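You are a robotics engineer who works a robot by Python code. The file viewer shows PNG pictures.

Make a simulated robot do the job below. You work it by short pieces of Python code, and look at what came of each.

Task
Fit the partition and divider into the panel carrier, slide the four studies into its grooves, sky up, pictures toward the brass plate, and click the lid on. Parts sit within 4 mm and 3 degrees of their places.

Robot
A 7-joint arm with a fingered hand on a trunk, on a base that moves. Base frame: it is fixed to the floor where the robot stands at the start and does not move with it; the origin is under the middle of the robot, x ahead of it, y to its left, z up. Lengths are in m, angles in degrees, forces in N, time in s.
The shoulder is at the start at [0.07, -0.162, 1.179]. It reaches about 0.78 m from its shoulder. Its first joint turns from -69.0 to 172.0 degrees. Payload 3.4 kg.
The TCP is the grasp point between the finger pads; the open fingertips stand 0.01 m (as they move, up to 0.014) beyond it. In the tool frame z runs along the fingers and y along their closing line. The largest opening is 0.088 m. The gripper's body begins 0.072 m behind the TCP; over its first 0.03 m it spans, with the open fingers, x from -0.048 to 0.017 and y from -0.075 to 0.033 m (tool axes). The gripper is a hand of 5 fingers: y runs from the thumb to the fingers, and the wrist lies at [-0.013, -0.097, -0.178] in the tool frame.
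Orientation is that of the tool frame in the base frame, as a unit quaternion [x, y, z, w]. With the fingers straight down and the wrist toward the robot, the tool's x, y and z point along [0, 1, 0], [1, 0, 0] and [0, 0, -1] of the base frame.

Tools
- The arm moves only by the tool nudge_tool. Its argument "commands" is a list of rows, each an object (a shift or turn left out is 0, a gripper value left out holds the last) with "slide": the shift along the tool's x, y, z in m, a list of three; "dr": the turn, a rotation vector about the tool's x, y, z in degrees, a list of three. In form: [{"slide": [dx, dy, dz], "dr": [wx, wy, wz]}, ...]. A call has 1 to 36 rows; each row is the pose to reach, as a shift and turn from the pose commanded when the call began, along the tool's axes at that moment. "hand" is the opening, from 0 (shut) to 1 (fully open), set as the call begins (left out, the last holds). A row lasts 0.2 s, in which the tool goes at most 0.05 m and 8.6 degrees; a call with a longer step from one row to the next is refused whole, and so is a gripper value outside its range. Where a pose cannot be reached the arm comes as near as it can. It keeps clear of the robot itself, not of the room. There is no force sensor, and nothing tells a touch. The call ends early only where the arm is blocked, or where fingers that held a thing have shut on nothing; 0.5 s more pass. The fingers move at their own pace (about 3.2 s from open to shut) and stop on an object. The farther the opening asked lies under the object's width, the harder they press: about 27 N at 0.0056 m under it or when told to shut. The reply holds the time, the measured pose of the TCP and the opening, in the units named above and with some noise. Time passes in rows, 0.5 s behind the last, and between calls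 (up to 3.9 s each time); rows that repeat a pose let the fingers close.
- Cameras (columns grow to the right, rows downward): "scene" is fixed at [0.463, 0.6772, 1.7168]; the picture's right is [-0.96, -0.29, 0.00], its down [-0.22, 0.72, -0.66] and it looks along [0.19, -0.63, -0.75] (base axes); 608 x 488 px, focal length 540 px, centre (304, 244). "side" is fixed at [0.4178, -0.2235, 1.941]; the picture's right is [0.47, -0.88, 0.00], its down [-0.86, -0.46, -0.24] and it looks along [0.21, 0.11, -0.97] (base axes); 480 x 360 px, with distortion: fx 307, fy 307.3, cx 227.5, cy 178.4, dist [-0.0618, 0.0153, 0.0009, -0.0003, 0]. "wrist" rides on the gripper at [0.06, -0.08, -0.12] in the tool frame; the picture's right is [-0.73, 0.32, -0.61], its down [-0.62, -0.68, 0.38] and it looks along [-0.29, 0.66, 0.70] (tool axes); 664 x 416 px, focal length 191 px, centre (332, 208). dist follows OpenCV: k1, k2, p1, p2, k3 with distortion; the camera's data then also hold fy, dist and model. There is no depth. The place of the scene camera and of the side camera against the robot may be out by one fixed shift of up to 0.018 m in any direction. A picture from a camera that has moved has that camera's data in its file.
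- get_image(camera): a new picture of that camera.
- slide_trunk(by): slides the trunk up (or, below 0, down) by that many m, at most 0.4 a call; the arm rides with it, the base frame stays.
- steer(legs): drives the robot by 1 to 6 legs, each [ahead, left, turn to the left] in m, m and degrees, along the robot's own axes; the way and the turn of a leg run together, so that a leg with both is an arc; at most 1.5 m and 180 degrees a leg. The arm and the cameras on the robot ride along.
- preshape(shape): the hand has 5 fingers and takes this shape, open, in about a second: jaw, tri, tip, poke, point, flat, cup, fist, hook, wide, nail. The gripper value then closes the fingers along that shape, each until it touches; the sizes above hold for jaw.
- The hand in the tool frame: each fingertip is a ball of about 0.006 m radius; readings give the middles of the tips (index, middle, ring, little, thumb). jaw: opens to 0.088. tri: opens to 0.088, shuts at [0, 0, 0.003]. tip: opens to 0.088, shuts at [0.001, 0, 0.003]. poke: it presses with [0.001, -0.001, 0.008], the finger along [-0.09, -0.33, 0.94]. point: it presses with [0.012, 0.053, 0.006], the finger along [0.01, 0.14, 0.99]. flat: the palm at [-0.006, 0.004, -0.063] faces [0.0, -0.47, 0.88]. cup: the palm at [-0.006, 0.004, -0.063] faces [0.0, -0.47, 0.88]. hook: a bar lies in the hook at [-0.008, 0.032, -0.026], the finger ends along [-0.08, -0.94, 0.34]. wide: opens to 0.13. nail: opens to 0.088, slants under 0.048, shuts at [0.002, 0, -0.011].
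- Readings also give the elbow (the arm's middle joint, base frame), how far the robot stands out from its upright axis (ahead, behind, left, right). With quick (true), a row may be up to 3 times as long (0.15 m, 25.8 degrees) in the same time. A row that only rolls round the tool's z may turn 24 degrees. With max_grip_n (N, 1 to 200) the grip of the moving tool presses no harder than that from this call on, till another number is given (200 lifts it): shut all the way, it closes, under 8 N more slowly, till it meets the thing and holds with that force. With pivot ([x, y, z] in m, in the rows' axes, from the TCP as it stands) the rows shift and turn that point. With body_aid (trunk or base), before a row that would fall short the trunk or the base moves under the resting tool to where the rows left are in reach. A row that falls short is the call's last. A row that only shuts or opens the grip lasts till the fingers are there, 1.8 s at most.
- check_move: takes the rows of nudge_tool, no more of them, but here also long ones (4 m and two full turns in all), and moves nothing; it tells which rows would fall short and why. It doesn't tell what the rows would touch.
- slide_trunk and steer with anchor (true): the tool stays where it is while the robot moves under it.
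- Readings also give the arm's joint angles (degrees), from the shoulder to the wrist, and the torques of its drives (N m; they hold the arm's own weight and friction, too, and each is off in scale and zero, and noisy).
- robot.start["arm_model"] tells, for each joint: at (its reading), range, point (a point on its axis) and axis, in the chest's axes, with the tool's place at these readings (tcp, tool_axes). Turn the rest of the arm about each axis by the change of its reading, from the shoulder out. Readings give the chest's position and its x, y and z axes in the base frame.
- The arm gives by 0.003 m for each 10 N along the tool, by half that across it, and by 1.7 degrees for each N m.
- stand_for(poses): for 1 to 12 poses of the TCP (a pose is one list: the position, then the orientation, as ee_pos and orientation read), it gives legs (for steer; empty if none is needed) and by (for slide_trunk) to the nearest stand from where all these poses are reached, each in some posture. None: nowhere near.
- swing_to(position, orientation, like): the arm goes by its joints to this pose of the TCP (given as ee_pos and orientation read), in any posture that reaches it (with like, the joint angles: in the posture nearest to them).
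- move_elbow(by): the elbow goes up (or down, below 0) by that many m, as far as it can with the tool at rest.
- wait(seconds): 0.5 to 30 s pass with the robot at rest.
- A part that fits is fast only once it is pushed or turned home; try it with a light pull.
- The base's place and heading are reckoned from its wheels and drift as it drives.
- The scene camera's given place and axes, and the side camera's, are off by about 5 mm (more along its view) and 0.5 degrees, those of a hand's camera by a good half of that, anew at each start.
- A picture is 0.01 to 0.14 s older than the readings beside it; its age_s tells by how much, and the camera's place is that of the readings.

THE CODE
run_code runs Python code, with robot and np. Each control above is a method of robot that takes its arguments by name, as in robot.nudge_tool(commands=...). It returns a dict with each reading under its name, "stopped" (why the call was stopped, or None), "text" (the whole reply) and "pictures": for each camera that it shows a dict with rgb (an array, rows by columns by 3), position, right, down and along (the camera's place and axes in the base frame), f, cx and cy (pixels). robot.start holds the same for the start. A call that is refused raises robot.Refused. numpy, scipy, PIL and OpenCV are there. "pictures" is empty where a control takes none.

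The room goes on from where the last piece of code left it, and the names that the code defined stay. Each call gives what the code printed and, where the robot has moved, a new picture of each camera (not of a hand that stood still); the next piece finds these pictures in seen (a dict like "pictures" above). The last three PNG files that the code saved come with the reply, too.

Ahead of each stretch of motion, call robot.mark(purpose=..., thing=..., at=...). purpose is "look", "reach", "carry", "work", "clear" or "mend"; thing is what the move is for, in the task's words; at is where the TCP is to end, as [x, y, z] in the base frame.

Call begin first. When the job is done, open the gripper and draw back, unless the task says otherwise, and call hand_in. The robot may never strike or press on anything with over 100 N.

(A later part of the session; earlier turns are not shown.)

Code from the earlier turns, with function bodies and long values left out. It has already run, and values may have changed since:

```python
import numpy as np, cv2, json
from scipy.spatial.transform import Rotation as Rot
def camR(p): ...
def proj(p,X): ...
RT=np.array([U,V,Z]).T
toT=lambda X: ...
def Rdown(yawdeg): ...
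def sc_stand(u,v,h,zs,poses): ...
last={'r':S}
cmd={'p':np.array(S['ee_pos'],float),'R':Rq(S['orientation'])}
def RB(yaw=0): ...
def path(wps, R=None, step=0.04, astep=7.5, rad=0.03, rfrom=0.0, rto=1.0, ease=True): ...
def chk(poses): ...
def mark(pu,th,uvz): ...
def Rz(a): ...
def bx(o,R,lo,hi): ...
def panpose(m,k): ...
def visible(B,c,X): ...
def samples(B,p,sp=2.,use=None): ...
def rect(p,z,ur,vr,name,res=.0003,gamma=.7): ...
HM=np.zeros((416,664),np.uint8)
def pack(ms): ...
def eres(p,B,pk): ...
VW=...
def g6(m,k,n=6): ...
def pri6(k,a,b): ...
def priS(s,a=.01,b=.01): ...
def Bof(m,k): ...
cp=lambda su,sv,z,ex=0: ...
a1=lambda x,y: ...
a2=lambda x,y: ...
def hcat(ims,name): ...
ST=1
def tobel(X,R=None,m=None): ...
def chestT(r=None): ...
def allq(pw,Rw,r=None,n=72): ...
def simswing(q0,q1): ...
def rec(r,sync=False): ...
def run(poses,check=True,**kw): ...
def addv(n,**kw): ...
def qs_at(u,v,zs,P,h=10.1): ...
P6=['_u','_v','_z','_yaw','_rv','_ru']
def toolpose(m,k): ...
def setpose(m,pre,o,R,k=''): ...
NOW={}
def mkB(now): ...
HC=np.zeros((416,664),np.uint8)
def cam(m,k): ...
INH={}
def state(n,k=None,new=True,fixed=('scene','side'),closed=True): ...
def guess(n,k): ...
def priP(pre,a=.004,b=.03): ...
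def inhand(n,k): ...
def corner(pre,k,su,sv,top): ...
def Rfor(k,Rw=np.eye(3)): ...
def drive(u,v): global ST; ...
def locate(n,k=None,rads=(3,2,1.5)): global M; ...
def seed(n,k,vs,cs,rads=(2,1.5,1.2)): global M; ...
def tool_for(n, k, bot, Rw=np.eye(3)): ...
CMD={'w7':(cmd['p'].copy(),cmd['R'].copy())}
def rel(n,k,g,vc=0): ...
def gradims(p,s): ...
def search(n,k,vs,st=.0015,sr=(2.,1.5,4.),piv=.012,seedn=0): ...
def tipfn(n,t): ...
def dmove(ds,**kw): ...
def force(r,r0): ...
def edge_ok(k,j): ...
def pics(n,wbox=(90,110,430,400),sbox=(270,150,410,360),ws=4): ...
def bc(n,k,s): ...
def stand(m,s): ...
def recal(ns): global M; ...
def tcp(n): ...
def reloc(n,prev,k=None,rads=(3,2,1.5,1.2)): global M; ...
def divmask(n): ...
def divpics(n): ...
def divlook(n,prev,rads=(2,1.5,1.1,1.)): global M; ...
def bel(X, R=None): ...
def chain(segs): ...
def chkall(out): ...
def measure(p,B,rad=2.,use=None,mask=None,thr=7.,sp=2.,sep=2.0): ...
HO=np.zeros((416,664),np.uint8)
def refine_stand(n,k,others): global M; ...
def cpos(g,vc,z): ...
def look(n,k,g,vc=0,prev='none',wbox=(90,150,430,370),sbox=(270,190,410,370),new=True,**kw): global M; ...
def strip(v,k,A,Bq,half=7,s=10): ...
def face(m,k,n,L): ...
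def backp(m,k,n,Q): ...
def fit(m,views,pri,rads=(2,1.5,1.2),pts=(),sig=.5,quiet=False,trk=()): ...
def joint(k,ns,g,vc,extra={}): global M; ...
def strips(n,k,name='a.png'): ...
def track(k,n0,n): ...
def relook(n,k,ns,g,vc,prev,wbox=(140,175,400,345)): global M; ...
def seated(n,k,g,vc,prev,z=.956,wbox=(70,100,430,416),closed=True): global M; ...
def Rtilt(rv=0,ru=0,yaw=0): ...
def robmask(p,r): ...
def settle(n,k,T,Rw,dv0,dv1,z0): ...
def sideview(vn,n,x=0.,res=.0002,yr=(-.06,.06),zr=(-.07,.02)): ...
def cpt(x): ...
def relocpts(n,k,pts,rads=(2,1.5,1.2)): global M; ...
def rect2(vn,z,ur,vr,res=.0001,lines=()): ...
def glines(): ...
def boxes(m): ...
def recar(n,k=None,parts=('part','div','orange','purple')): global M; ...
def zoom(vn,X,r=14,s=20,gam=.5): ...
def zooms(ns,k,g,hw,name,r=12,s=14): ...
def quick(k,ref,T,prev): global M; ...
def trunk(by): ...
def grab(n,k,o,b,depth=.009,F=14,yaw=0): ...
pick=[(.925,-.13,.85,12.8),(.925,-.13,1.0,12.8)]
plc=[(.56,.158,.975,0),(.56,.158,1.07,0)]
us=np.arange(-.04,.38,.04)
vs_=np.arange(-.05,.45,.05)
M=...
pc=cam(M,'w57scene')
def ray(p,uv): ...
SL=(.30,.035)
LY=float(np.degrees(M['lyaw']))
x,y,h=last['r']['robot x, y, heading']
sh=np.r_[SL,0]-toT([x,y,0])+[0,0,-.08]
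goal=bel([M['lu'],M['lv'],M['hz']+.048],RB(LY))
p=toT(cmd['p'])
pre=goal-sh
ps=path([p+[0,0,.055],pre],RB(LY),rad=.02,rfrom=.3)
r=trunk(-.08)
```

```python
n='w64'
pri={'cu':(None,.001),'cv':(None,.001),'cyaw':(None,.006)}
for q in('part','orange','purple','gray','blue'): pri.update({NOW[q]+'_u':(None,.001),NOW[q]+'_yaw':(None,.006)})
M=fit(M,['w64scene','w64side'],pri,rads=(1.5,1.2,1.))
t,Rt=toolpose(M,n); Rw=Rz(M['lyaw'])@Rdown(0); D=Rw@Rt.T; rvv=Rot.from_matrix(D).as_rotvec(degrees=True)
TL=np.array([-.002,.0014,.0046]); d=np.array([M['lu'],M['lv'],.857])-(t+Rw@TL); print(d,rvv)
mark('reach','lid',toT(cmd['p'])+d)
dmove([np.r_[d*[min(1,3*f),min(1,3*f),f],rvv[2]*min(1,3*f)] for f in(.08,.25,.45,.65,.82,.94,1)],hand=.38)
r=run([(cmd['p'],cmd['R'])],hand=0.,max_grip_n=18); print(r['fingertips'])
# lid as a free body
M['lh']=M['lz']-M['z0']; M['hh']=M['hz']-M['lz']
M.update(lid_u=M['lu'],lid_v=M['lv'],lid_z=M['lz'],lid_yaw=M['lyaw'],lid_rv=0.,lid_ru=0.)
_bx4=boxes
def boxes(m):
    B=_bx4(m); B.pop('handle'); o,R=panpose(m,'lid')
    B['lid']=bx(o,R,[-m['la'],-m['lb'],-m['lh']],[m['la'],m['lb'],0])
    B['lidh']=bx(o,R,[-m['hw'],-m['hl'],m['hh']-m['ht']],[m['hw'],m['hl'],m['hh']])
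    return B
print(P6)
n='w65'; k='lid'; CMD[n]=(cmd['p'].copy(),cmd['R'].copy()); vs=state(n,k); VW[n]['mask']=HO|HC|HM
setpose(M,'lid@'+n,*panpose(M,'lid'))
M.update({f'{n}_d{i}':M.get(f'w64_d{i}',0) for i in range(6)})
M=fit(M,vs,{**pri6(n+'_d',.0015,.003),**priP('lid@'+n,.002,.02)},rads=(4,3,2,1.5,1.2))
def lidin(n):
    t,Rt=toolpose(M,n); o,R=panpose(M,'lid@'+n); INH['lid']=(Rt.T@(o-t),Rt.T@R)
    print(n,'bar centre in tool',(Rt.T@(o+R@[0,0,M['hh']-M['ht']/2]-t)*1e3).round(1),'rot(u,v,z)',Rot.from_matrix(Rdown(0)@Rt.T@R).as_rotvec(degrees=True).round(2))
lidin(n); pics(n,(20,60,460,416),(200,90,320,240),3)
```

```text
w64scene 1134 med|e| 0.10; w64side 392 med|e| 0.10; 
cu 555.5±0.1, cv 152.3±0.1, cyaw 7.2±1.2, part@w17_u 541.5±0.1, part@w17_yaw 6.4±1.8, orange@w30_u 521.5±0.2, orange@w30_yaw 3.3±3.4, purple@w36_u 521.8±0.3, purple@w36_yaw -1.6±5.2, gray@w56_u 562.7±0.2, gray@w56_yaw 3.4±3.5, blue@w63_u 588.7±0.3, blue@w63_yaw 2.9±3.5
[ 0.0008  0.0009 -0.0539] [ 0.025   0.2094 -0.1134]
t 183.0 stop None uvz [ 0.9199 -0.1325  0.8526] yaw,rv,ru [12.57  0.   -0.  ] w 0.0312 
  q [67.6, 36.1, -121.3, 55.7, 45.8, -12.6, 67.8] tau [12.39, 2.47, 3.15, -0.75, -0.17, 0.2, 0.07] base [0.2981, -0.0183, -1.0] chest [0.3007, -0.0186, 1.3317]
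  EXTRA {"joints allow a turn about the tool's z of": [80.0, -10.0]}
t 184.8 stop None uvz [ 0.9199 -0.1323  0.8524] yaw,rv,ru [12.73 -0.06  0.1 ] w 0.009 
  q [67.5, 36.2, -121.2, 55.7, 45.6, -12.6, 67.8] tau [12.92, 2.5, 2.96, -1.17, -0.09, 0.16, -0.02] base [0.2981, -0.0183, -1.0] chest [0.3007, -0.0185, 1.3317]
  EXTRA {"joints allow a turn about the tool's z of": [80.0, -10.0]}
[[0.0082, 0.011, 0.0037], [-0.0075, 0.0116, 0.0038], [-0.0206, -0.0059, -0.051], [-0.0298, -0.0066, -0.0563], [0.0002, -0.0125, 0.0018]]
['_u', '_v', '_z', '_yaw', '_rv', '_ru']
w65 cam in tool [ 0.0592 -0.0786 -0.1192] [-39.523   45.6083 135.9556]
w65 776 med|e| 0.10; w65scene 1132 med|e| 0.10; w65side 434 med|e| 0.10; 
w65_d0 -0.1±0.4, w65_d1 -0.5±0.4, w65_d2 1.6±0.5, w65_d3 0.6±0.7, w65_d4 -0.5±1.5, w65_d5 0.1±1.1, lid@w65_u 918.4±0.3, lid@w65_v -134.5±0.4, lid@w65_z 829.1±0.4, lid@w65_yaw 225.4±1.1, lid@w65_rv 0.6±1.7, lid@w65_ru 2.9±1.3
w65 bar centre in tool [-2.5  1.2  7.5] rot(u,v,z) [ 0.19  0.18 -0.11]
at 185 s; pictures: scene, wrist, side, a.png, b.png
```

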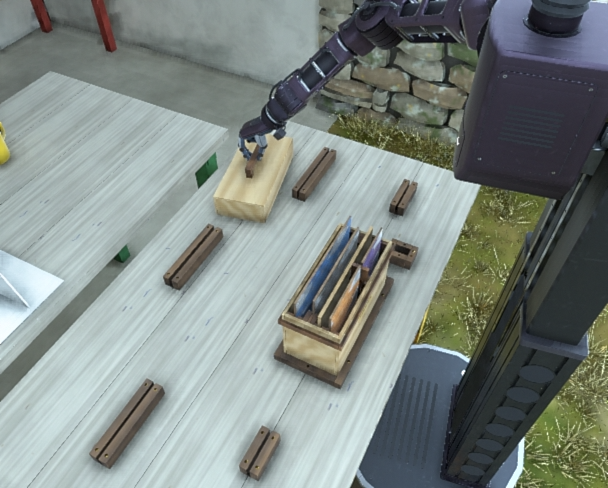

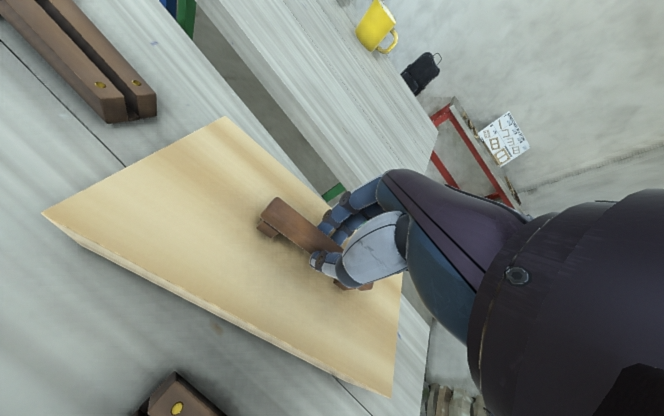

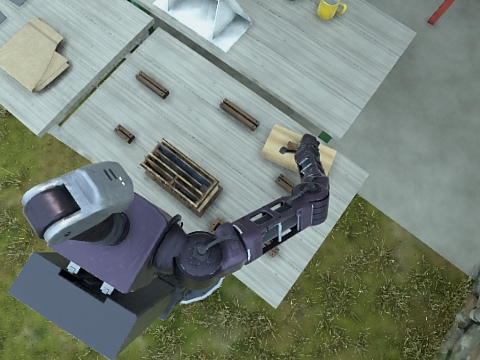

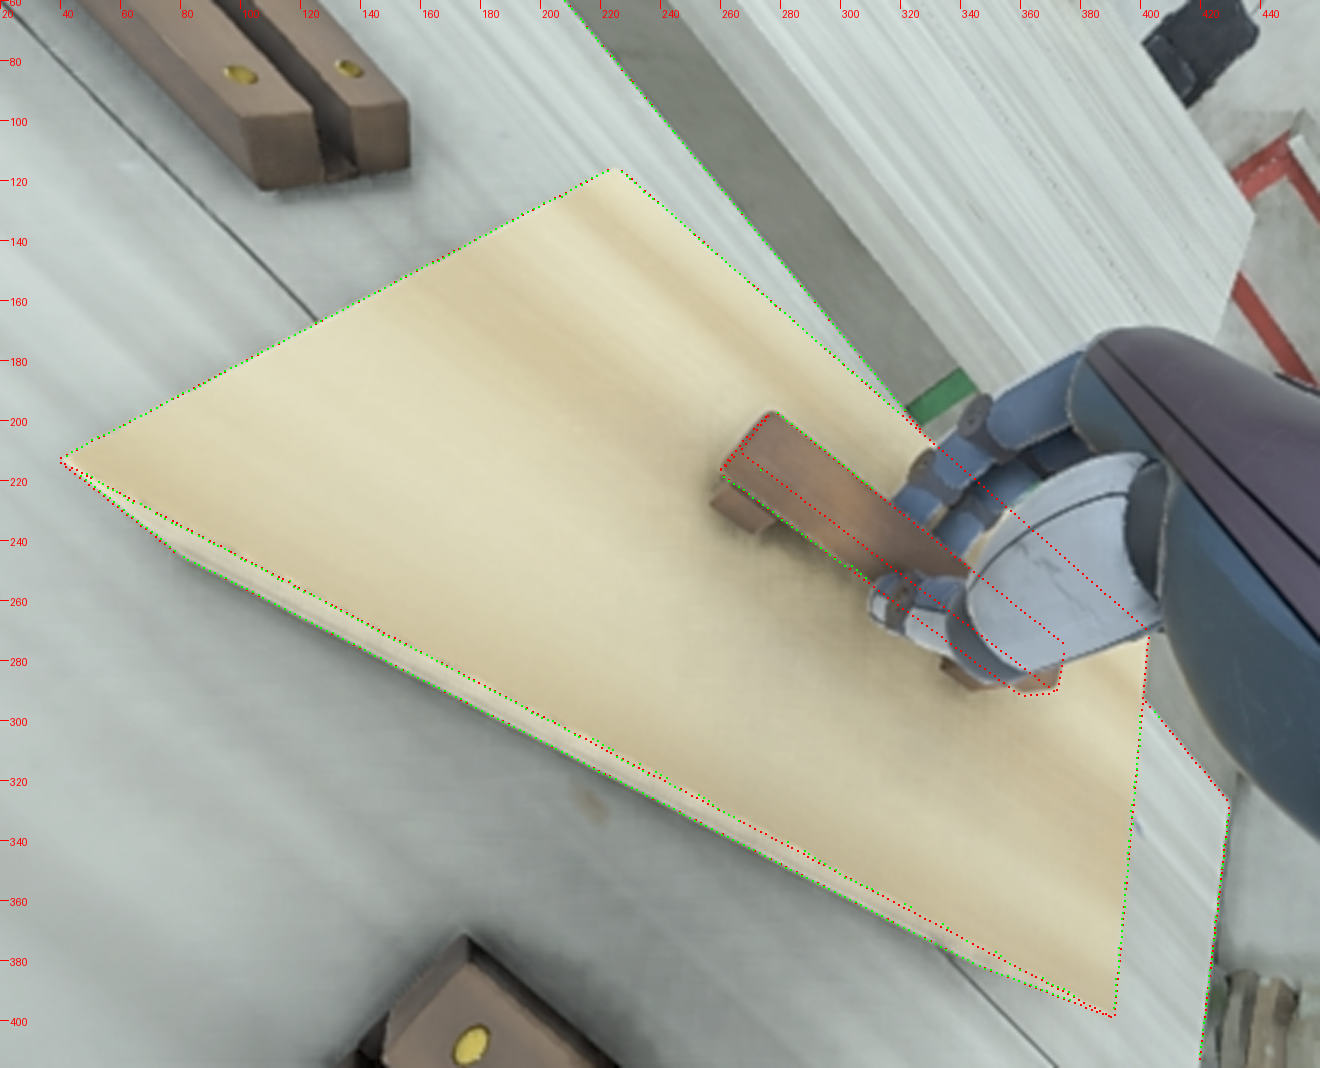

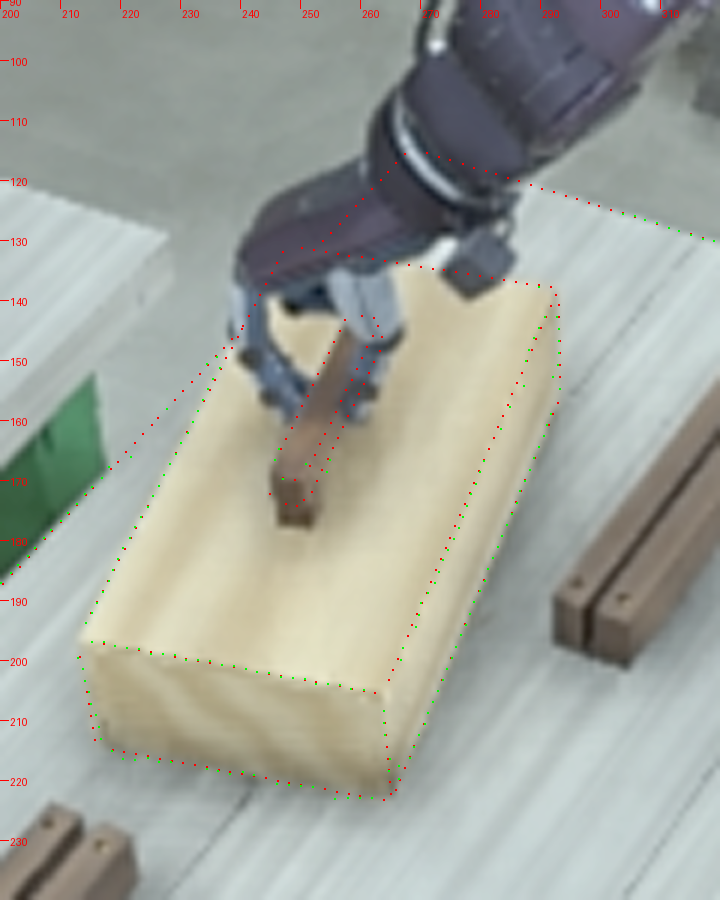

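```python
SP=(-.03,.27)
x,y,h=last['r']['robot x, y, heading']; sh=np.r_[SP,0]-toT([x,y,0])
Rc_=RB(.2); goal=bel(cpos(0,0,1.069),Rc_)+[.0017,0,0]; p=toT(cmd['p']); pre=goal-sh; print(goal,pre)
ps=path([p+[0,0,.07],pre],Rc_,step=.02,rad=.04,rfrom=.1,rto=1.)
ps=[(cmd['p']+[0,0,.003],cmd['R'])]+ps
chk(ps+[(ps[-1][0]-[0,0,z],Rc_) for z in(.04,.09)])
mark('carry','lid',goal)
r=run(ps); print(r['fingertips'])
def lidlook(n,prev,rads=(4,3,2,1.5,1.2),wbox=(20,60,460,416),sbox=(250,150,420,390),drv=False):
    global M
    CMD[n]=(cmd['p'].copy(),cmd['R'].copy()); vs=state(n,'lid'); VW[n]['mask']=HO|HC|HM
    M.update({f'{n}_d{i}':M.get(f'{prev}_d{i}',0) for i in range(6)}); guess(n,'lid')
    return vs
vs=lidlook('w66','w65'); pics('w66',(0,40,480,416),(180,30,340,190),3)
```

```text
[0.5589 0.1563 1.0658] [ 0.8855 -0.0785  1.0658]
16 every row is in reach
fingertips at the last pose, as now bent (base frame): [[0.868, -0.229, 0.974], [0.865, -0.244, 0.973], [0.846, -0.254, 1.028], [0.843, -0.263, 1.033], [0.844, -0.232, 0.975]]
t 188.1 stop None uvz [ 0.8852 -0.0761  1.0674] yaw,rv,ru [ 0.23 -0.23  0.1 ] w 0.0078 
  q [97.0, 49.2, -116.8, 102.8, 49.6, -55.8, 81.4] tau [12.44, -1.41, 5.64, -0.69, -0.53, 0.27, -0.02] base [0.2981, -0.0183, -1.0] chest [0.3008, -0.0196, 1.3293]
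  EXTRA {"joints allow a turn about the tool's z of": [90.0, -30.0]}
[[0.0085, 0.011, 0.0036], [-0.0059, 0.0108, 0.0038], [-0.0211, -0.0042, -0.0549], [-0.0321, -0.0046, -0.0583], [0.0002, -0.0125, 0.0018]]
w66 cam in tool [ 0.0585 -0.0802 -0.1205] [-39.3539  45.4317 136.0242]
at 188 s; pictures: scene, wrist, side, a.png, b.png
```

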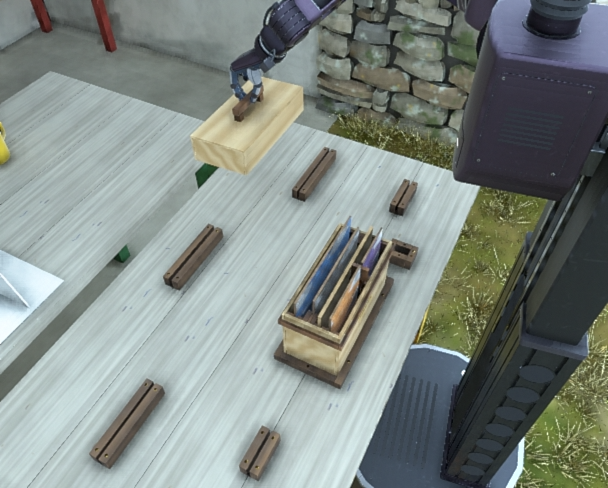

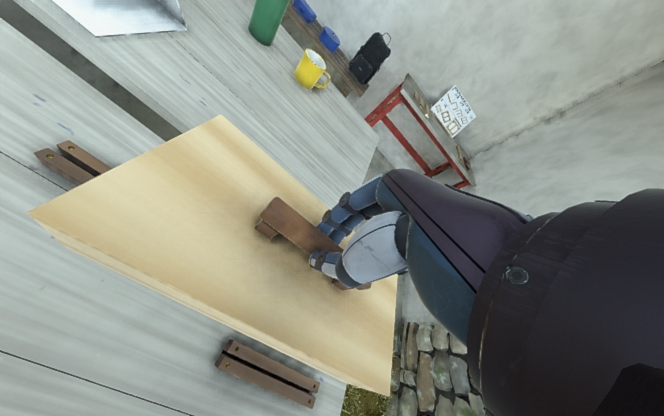

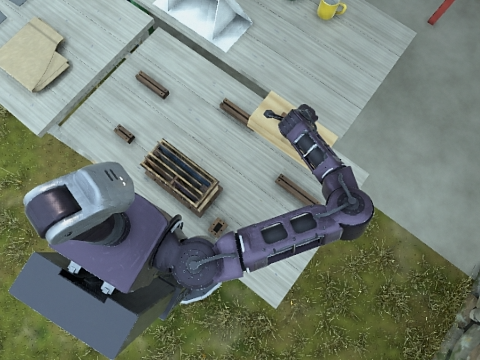

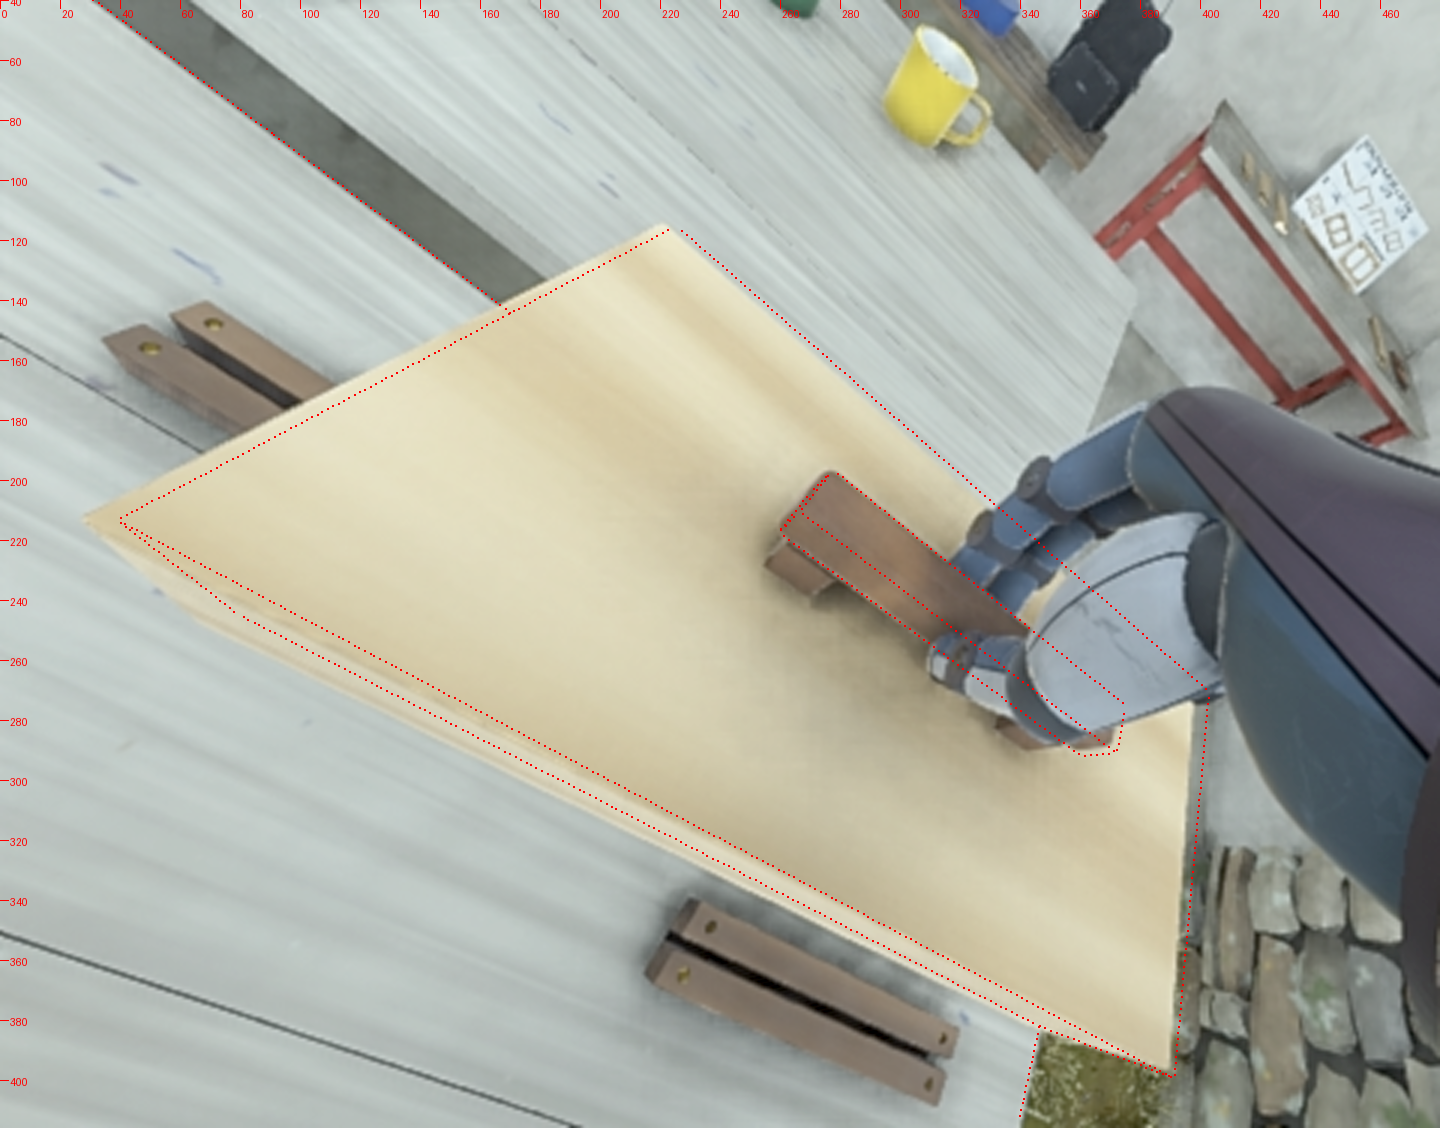

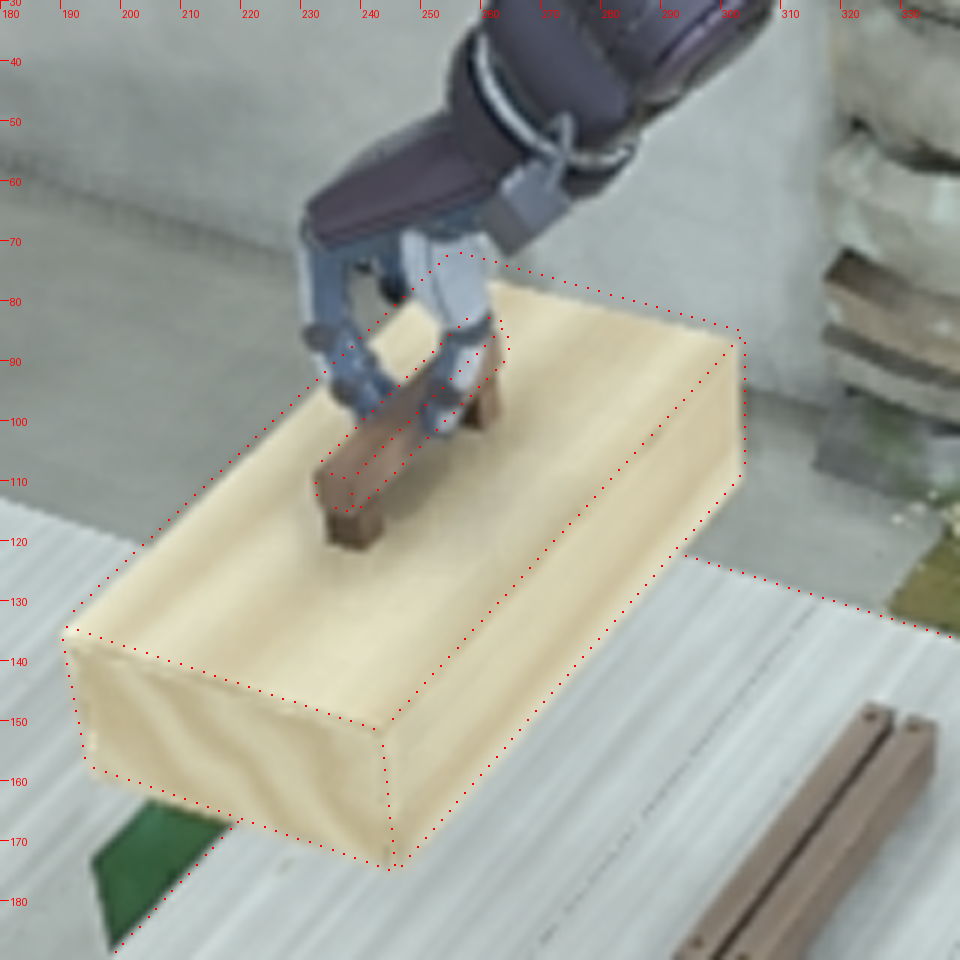

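```python
def lc(n,su,sv,top):
    def fn(m):
        o,R=panpose(m,'lid@'+n); return o+R@[su*m['la'],sv*m['lb'],0 if top else -m['lh']]
    return fn
n='w66'
M=fit(M,[n],priP('lid@'+n,.003,.05),rads=(0,),pts=[(n,lc(n,-1,1,1),(27.3,212.3)),(n,lc(n,1,1,1),(220.3,114)),(n,lc(n,-1,-1,1),(390.3,397.5))],quiet=True)
M=fit(M,vs,{**pri6(n+'_d',.0015,.003),**priP('lid@'+n,.002,.02)},rads=(3,2,1.5,1.2)); lidin(n)
r=drive(*SP); print(r['fingertips'])
n='w67'; vs=lidlook(n,'none'); pics(n,(0,40,480,416),(250,150,420,390),3)
```

```text
w66 759 med|e| 0.10; w66scene 1182 med|e| 0.10; w66side 349 med|e| 0.10; 
w66_d0 0.5±0.4, w66_d1 0.7±0.4, w66_d2 -0.6±0.4, w66_d3 -0.3±0.8, w66_d4 -4.1±1.2, w66_d5 -0.6±1.0, lid@w66_u 881.0±0.3, lid@w66_v -77.0±0.3, lid@w66_z 1042.8±0.3, lid@w66_yaw 22.1±1.1, lid@w66_rv 31.4±1.4, lid@w66_ru 28.8±0.9
w66 bar centre in tool [-1.9  1.   7.9] rot(u,v,z) [1.65 2.13 0.76]
t 191.0 stop None uvz [0.5521 0.1538 1.0675] yaw,rv,ru [ 0.64 -0.16  0.02] w 0.0079 
  q [97.0, 49.3, -116.8, 102.8, 49.5, -55.7, 81.4] tau [12.92, -1.53, 5.68, -0.78, -0.53, 0.24, -0.02] base [0.0135, 0.2724, -0.5] chest [0.0143, 0.2644, 1.3291]
[[0.0077, 0.0108, 0.0037], [-0.0079, 0.0105, 0.0043], [-0.0211, -0.0042, -0.0549], [-0.0321, -0.0046, -0.0583], [0.0006, -0.0118, 0.0031]]
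w67 cam in tool [ 0.0601 -0.079  -0.1199] [-39.2629  45.7267 135.9665]
at 191 s; pictures: scene, wrist, side, a.png, b.png
```

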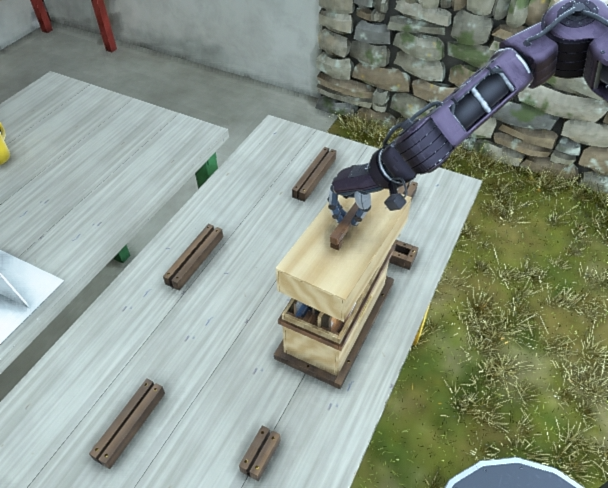

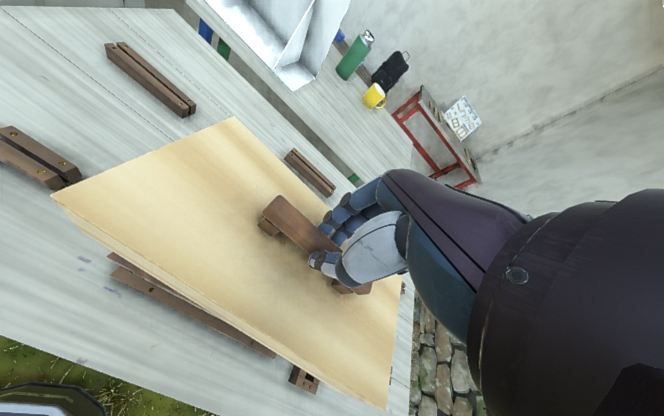

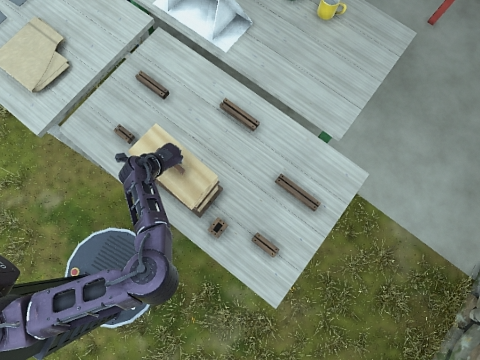

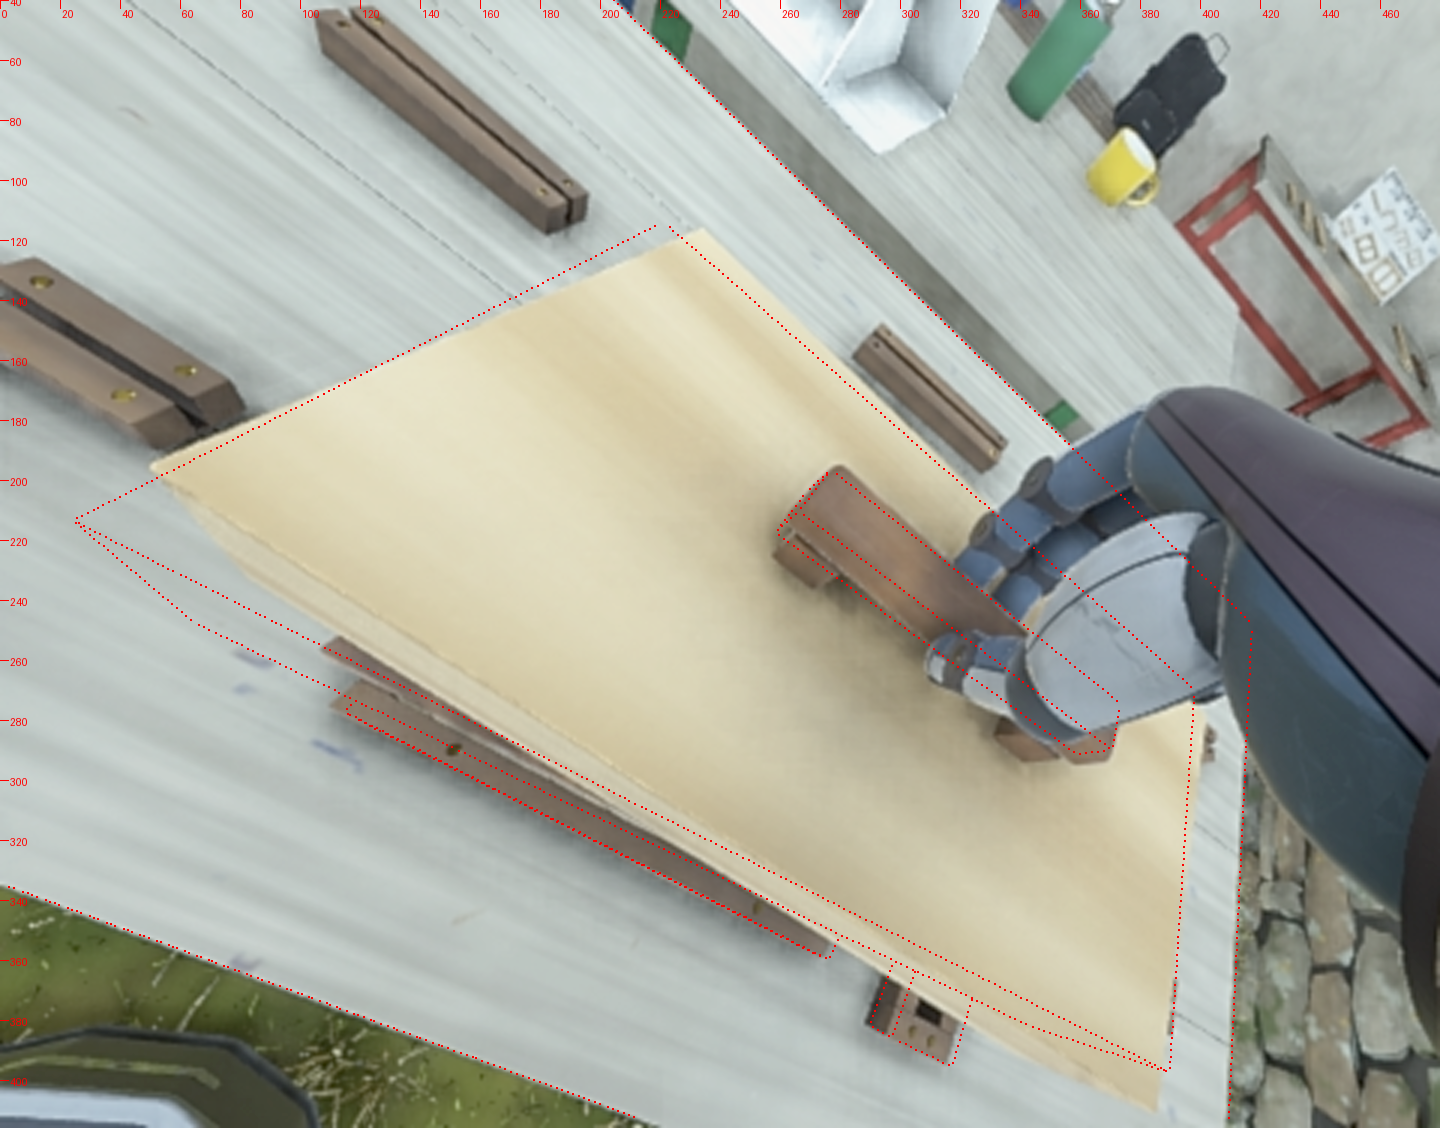

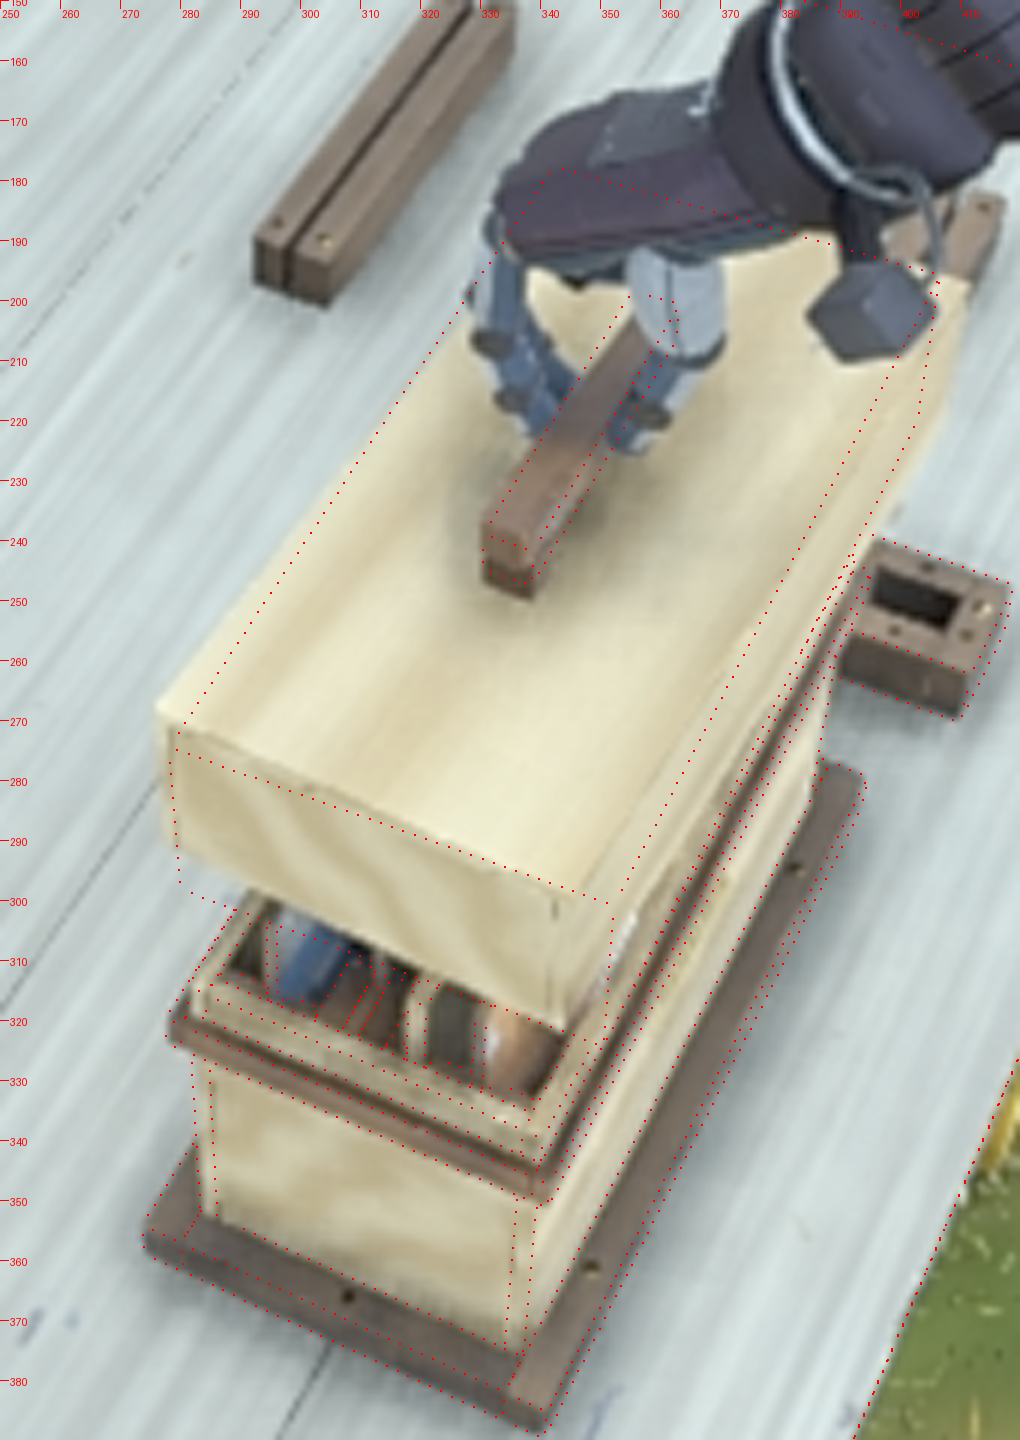

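```python
pts=[(n,lc(n,-1,1,1),(49.7,195.3)),(n,lc(n,1,1,1),(234,116)),(n,lc(n,-1,-1,1),(386,410.5)),(n+'scene',lc(n,1,1,1),(275.7,267.5)),(n+'scene',lc(n,-1,1,0),(344.3,322)),(n+'scene',lc(n,-1,-1,1),(411.5,197))]
PR=lambda n:{**pri6(n+'_d',.0012,.0025),**priP('lid@'+n,.003,.05)}
M=fit(M,vs,{**PR(n),**{f'S{ST}_{i}':(None,.006) for i in range(3)}},rads=(0,),pts=pts,quiet=True)
M=fit(M,vs,{**PR(n),**{f'S{ST}_{i}':(None,.006) for i in range(3)}},rads=(3,2,1.5,1.2)); lidin(n)
def lidrel(n):
    o,R=panpose(M,'lid@'+n); c=np.array([M['cu'],M['cv'],0]); Rc=Rz(M['cyaw'])
    F=lambda x:((o+R@x-c)@Rc-[x[0],x[1],0])*1e3
    print('  bottom centre',F(np.array([0,0,-M['lh']])).round(1),'rot(u,v,z)',Rot.from_matrix(Rc.T@R).as_rotvec(degrees=True).round(2))
    print('  corners',{f'{a}{b}':F(np.array([su*M['la'],sv*M['lb'],-M['lh']])).round(1).tolist() for a,su in(('near',-1),('far',1)) for b,sv in(('L',1),('R',-1))})
lidrel(n); pics(n,(0,40,480,416),(250,150,420,390),3)
```

```text
w67 1004 med|e| 0.10; w67scene 902 med|e| 0.10; w67side 463 med|e| 0.10; 
w67_d0 0.0±1.2, w67_d1 0.0±1.2, w67_d2 -0.6±0.1, w67_d3 -0.4±0.3, w67_d4 0.4±0.3, w67_d5 -0.0±2.3, lid@w67_u 549.2±0.1, lid@w67_v 148.6±0.2, lid@w67_z 1042.0±0.1, lid@w67_yaw -48.9±0.5, lid@w67_rv 16.2±0.8, lid@w67_ru 16.8±1.0, S8_0 -3.8±1.2, S8_1 -7.0±1.6, S8_2 4.2±2.3
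w67 bar centre in tool [-2.5  0.6  8.1] rot(u,v,z) [ 0.89  1.16 -3.82]
  bottom centre [ -7.3  -2.6 981. ] rot(u,v,z) [ 0.94  0.95 -3.21]
  corners {'nearL': [0.2, 0.7, 984.2], 'nearR': [-14.7, 1.1, 980.0], 'farL': [-0.0, -6.4, 982.1], 'farR': [-14.9, -6.0, 977.8]}
at 191 s; pictures: a.png, b.png
```

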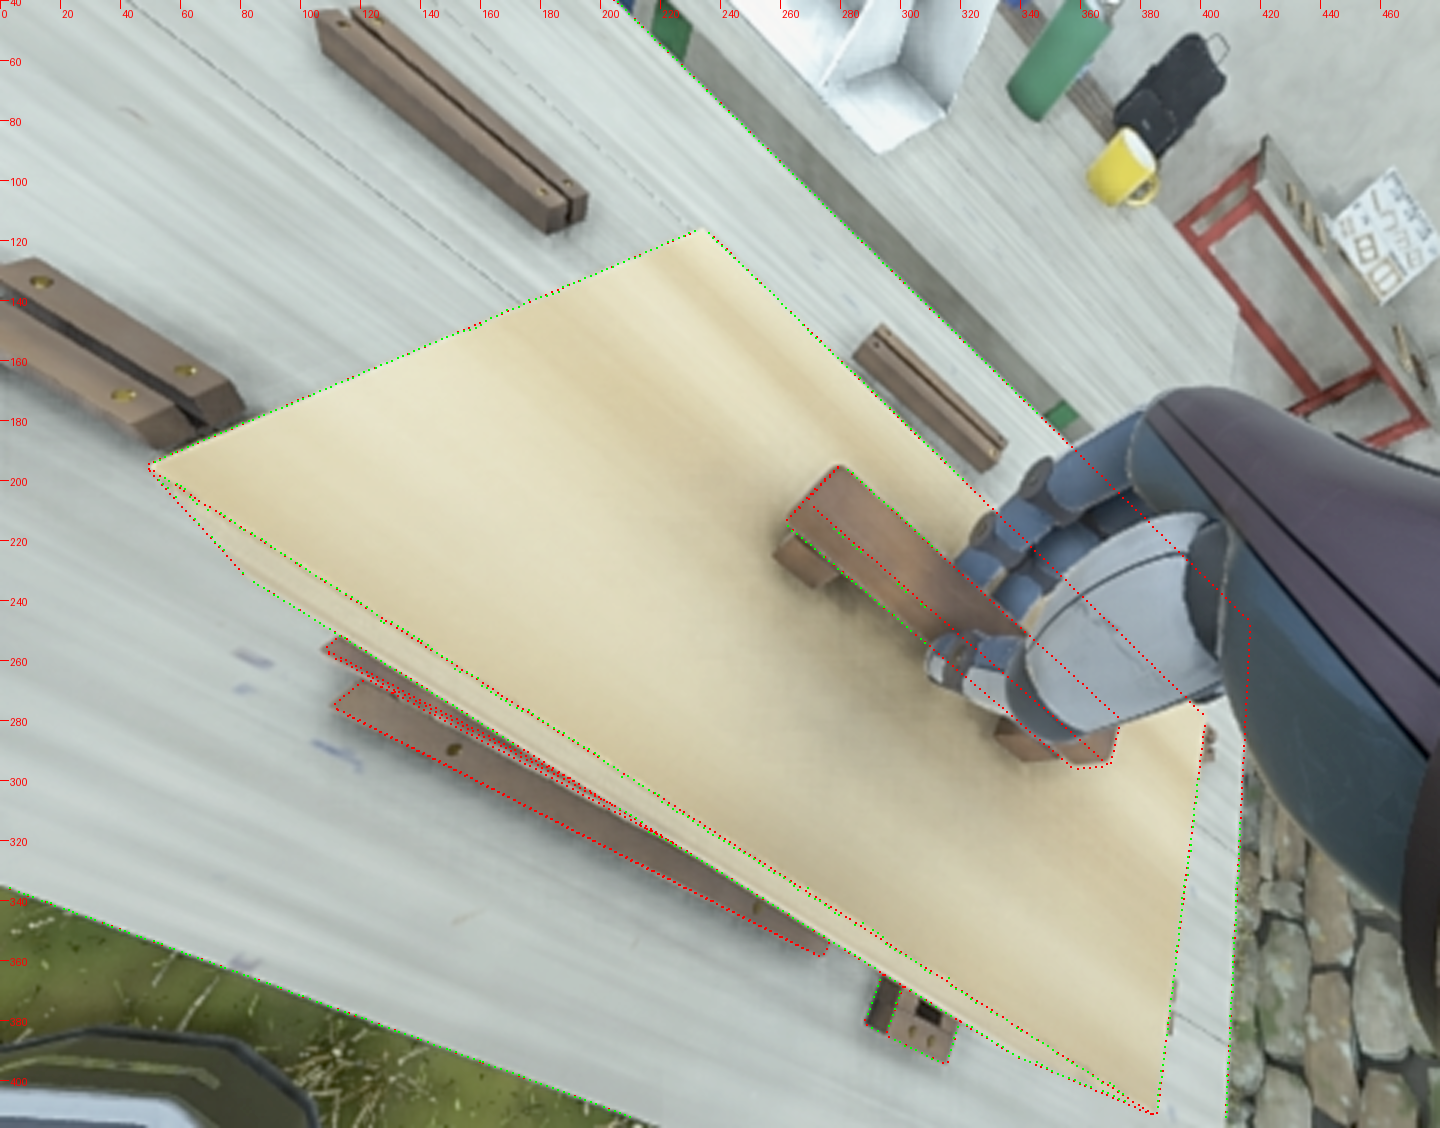

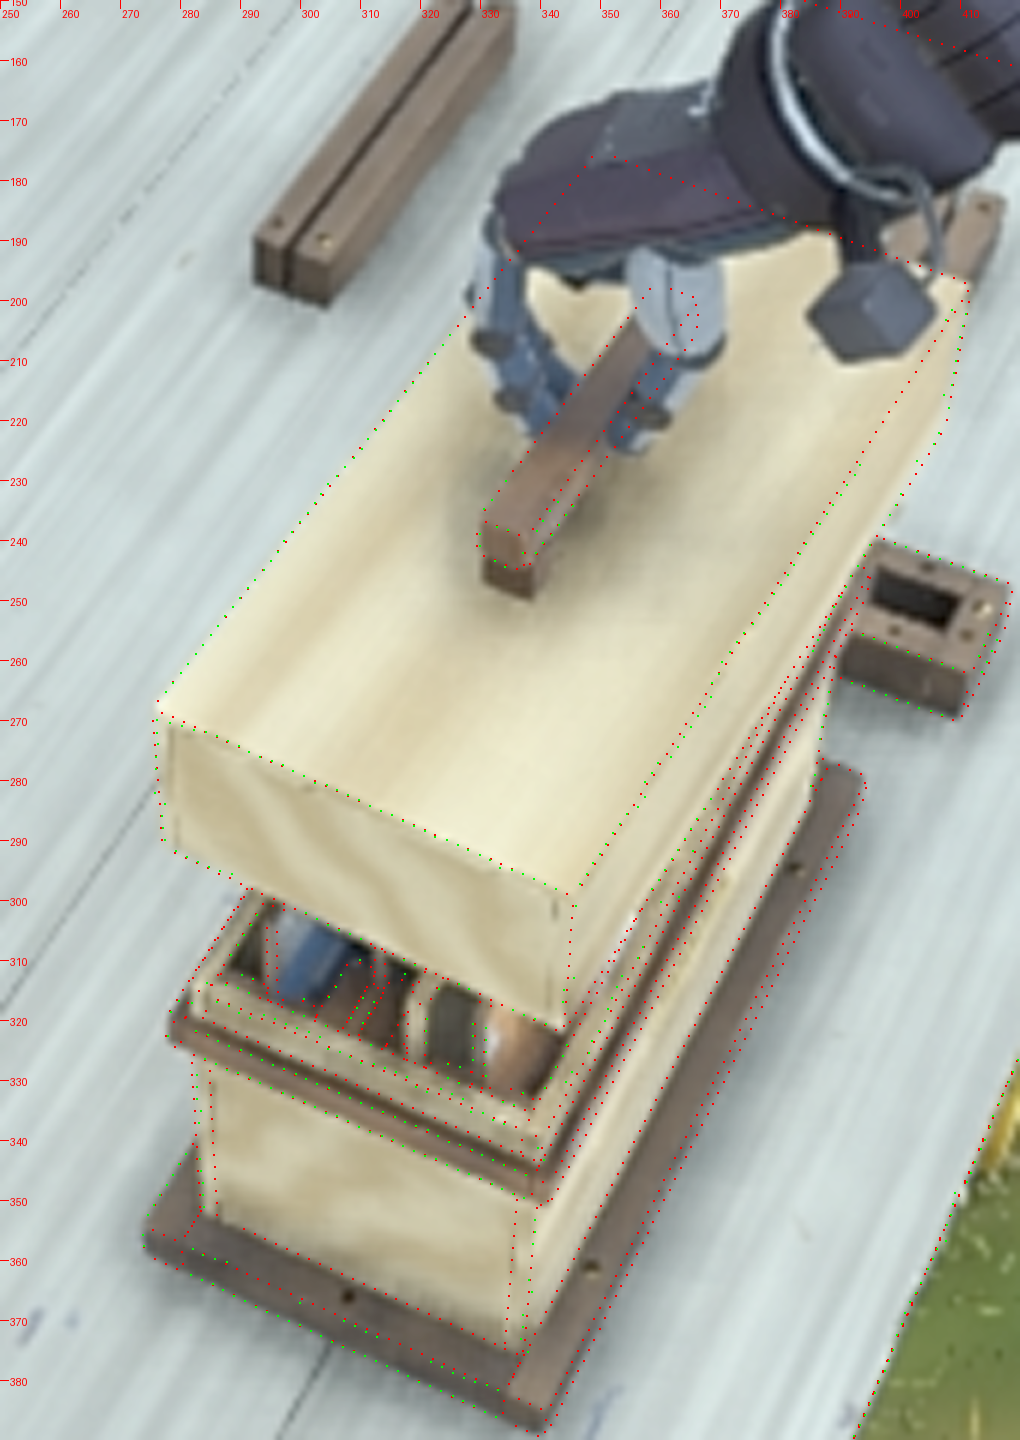

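```python
def lid_tool(n,bot,rot=(0,0,0)):
    o,R=panpose(M,'lid@'+n); Rn=Rz(M['cyaw'])@Rot.from_rotvec(rot,degrees=True).as_matrix()
    on=cpos(*bot)+Rn@[0,0,M['lh']]; D=Rn@R.T; t,Rt=toolpose(M,n); dt=on+D@(t-o)-t; Rs,_=stand(M,ST); A=RT@Rs.T
    p0,R0=CMD[n]; return p0+A@dt,A@D@A.T@R0
def lidfit(n,prev,show=True):
    global M
    vs=lidlook(n,prev); VW[n+'scene']['sep']=1.4
    o,R=panpose(M,'lid@'+n); c=o+R@[0,0,.025]
    # coarse: match the lid's wood colour outline in the wrist picture
    im=VW[n]['p']['rgb'].astype(float); hsv=cv2.cvtColor(VW[n]['p']['rgb'],cv2.COLOR_RGB2HSV).astype(float)
    seg=((im[...,0]-im[...,2])/(im.sum(2)+1)>.05)&(hsv[...,0]>14)&(hsv[...,0]<28)&(hsv[...,2]>150); ok=VW[n]['mask']==0
    W=cv2.GaussianBlur(np.where(ok,np.where(seg,1.,-1.),0).astype(np.float32),(0,0),1.5); pw=cam(M,n)
    C8=np.array([[a*M['la'],b*M['lb'],z] for a in(1,-1) for b in(1,-1) for z in(0,-M['lh'])])@R.T+o-c
    def sc(x):
        q=proj(pw,C8@Rot.from_rotvec(x,degrees=True).as_matrix().T+c)-.5; mk=np.zeros(W.shape,np.uint8)
        cv2.fillConvexPoly(mk,cv2.convexHull((q*16).astype(np.int32)),1,shift=4); return -(W*mk).sum()
    from scipy.optimize import minimize
    x0=min([np.array([0,0,y],float) for y in np.arange(-8,8.1,1)],key=sc)
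    x=minimize(sc,x0,method='Nelder-Mead',options=dict(initial_simplex=x0+np.r_[[[0,0,0]],np.eye(3)],xatol=.03,fatol=1)).x
    D=Rot.from_rotvec(x,degrees=True).as_matrix(); setpose(M,'lid@'+n,c+D@(o-c),D@R); print('coarse',x.round(1))
    M=fit(M,vs,PR(n),rads=(3,2,1.5,1.2,1.)); lidin(n); lidrel(n)
    if show: pics(n,(0,80,440,416),(260,180,420,390),3)
p1,R1=lid_tool('w67',(0,0,.9245)); p0,R0=cmd['p'].copy(),cmd['R'].copy(); rv=Rot.from_matrix(R1@R0.T).as_rotvec(); print(toT(p1-p0),np.degrees(rv))
mark('carry','lid',toT(p1))
ts=np.arange(1,13)/12; sm=lambda t:np.clip(t,0,1)**2*(3-2*np.clip(t,0,1))
r=run([(p0+(p1-p0)*[sm(2.2*t),sm(2.2*t),sm(t)],Rot.from_rotvec(rv*(.5*t+.5*sm(t))).as_matrix()@R0) for t in ts]); r1=r; print(r['fingertips'])
lidfit('w68','w67')
```

```text
[ 0.0057  0.0042 -0.0566] [-1.0936 -0.7677  3.213 ]
t 193.7 stop None uvz [0.558  0.1581 1.0112] yaw,rv,ru [ 3.81 -1.13 -0.59] w 0.008 
  q [88.5, 46.5, -116.7, 97.1, 41.2, -49.8, 83.1] tau [12.73, 0.22, 5.28, -0.18, -0.64, 0.18, 0.0] base [0.0134, 0.2724, -0.5] chest [0.0139, 0.264, 1.3297]
  EXTRA {"joints allow a turn about the tool's z of": [100.0, -30.0]}
[[0.0072, 0.0094, 0.003], [-0.0079, 0.0105, 0.0043], [-0.0211, -0.0042, -0.0549], [-0.0321, -0.0046, -0.0583], [0.0006, -0.0124, 0.0018]]
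w68 cam in tool [ 0.0588 -0.0787 -0.1191] [-39.4189  45.7034 136.0657]
coarse [-0.3 -0.   2.8]
w68 842 med|e| 0.10; w68scene 908 med|e| 0.10; w68side 464 med|e| 0.10; 
w68_d0 0.4±0.2, w68_d1 1.4±0.2, w68_d2 1.3±0.1, w68_d3 1.3±0.3, w68_d4 2.2±0.4, w68_d5 3.2±0.6, lid@w68_u 556.0±0.1, lid@w68_v 152.5±0.2, lid@w68_z 986.8±0.2, lid@w68_yaw 57.5±0.7, lid@w68_rv 1.8±0.9, lid@w68_ru 11.2±1.0
w68 bar centre in tool [-2.9  0.3  7.8] rot(u,v,z) [ 1.22  1.13 -0.93]
  bottom centre [  0.4   0.9 925.9] rot(u,v,z) [0.65 0.08 2.88]
  corners {'nearL': [-6.2, -2.5, 927.5], 'nearR': [7.1, -2.1, 924.5], 'farL': [-6.3, 3.9, 927.3], 'farR': [7.0, 4.3, 924.3]}
at 194 s; pictures: scene, wrist, side, a.png, b.png
```

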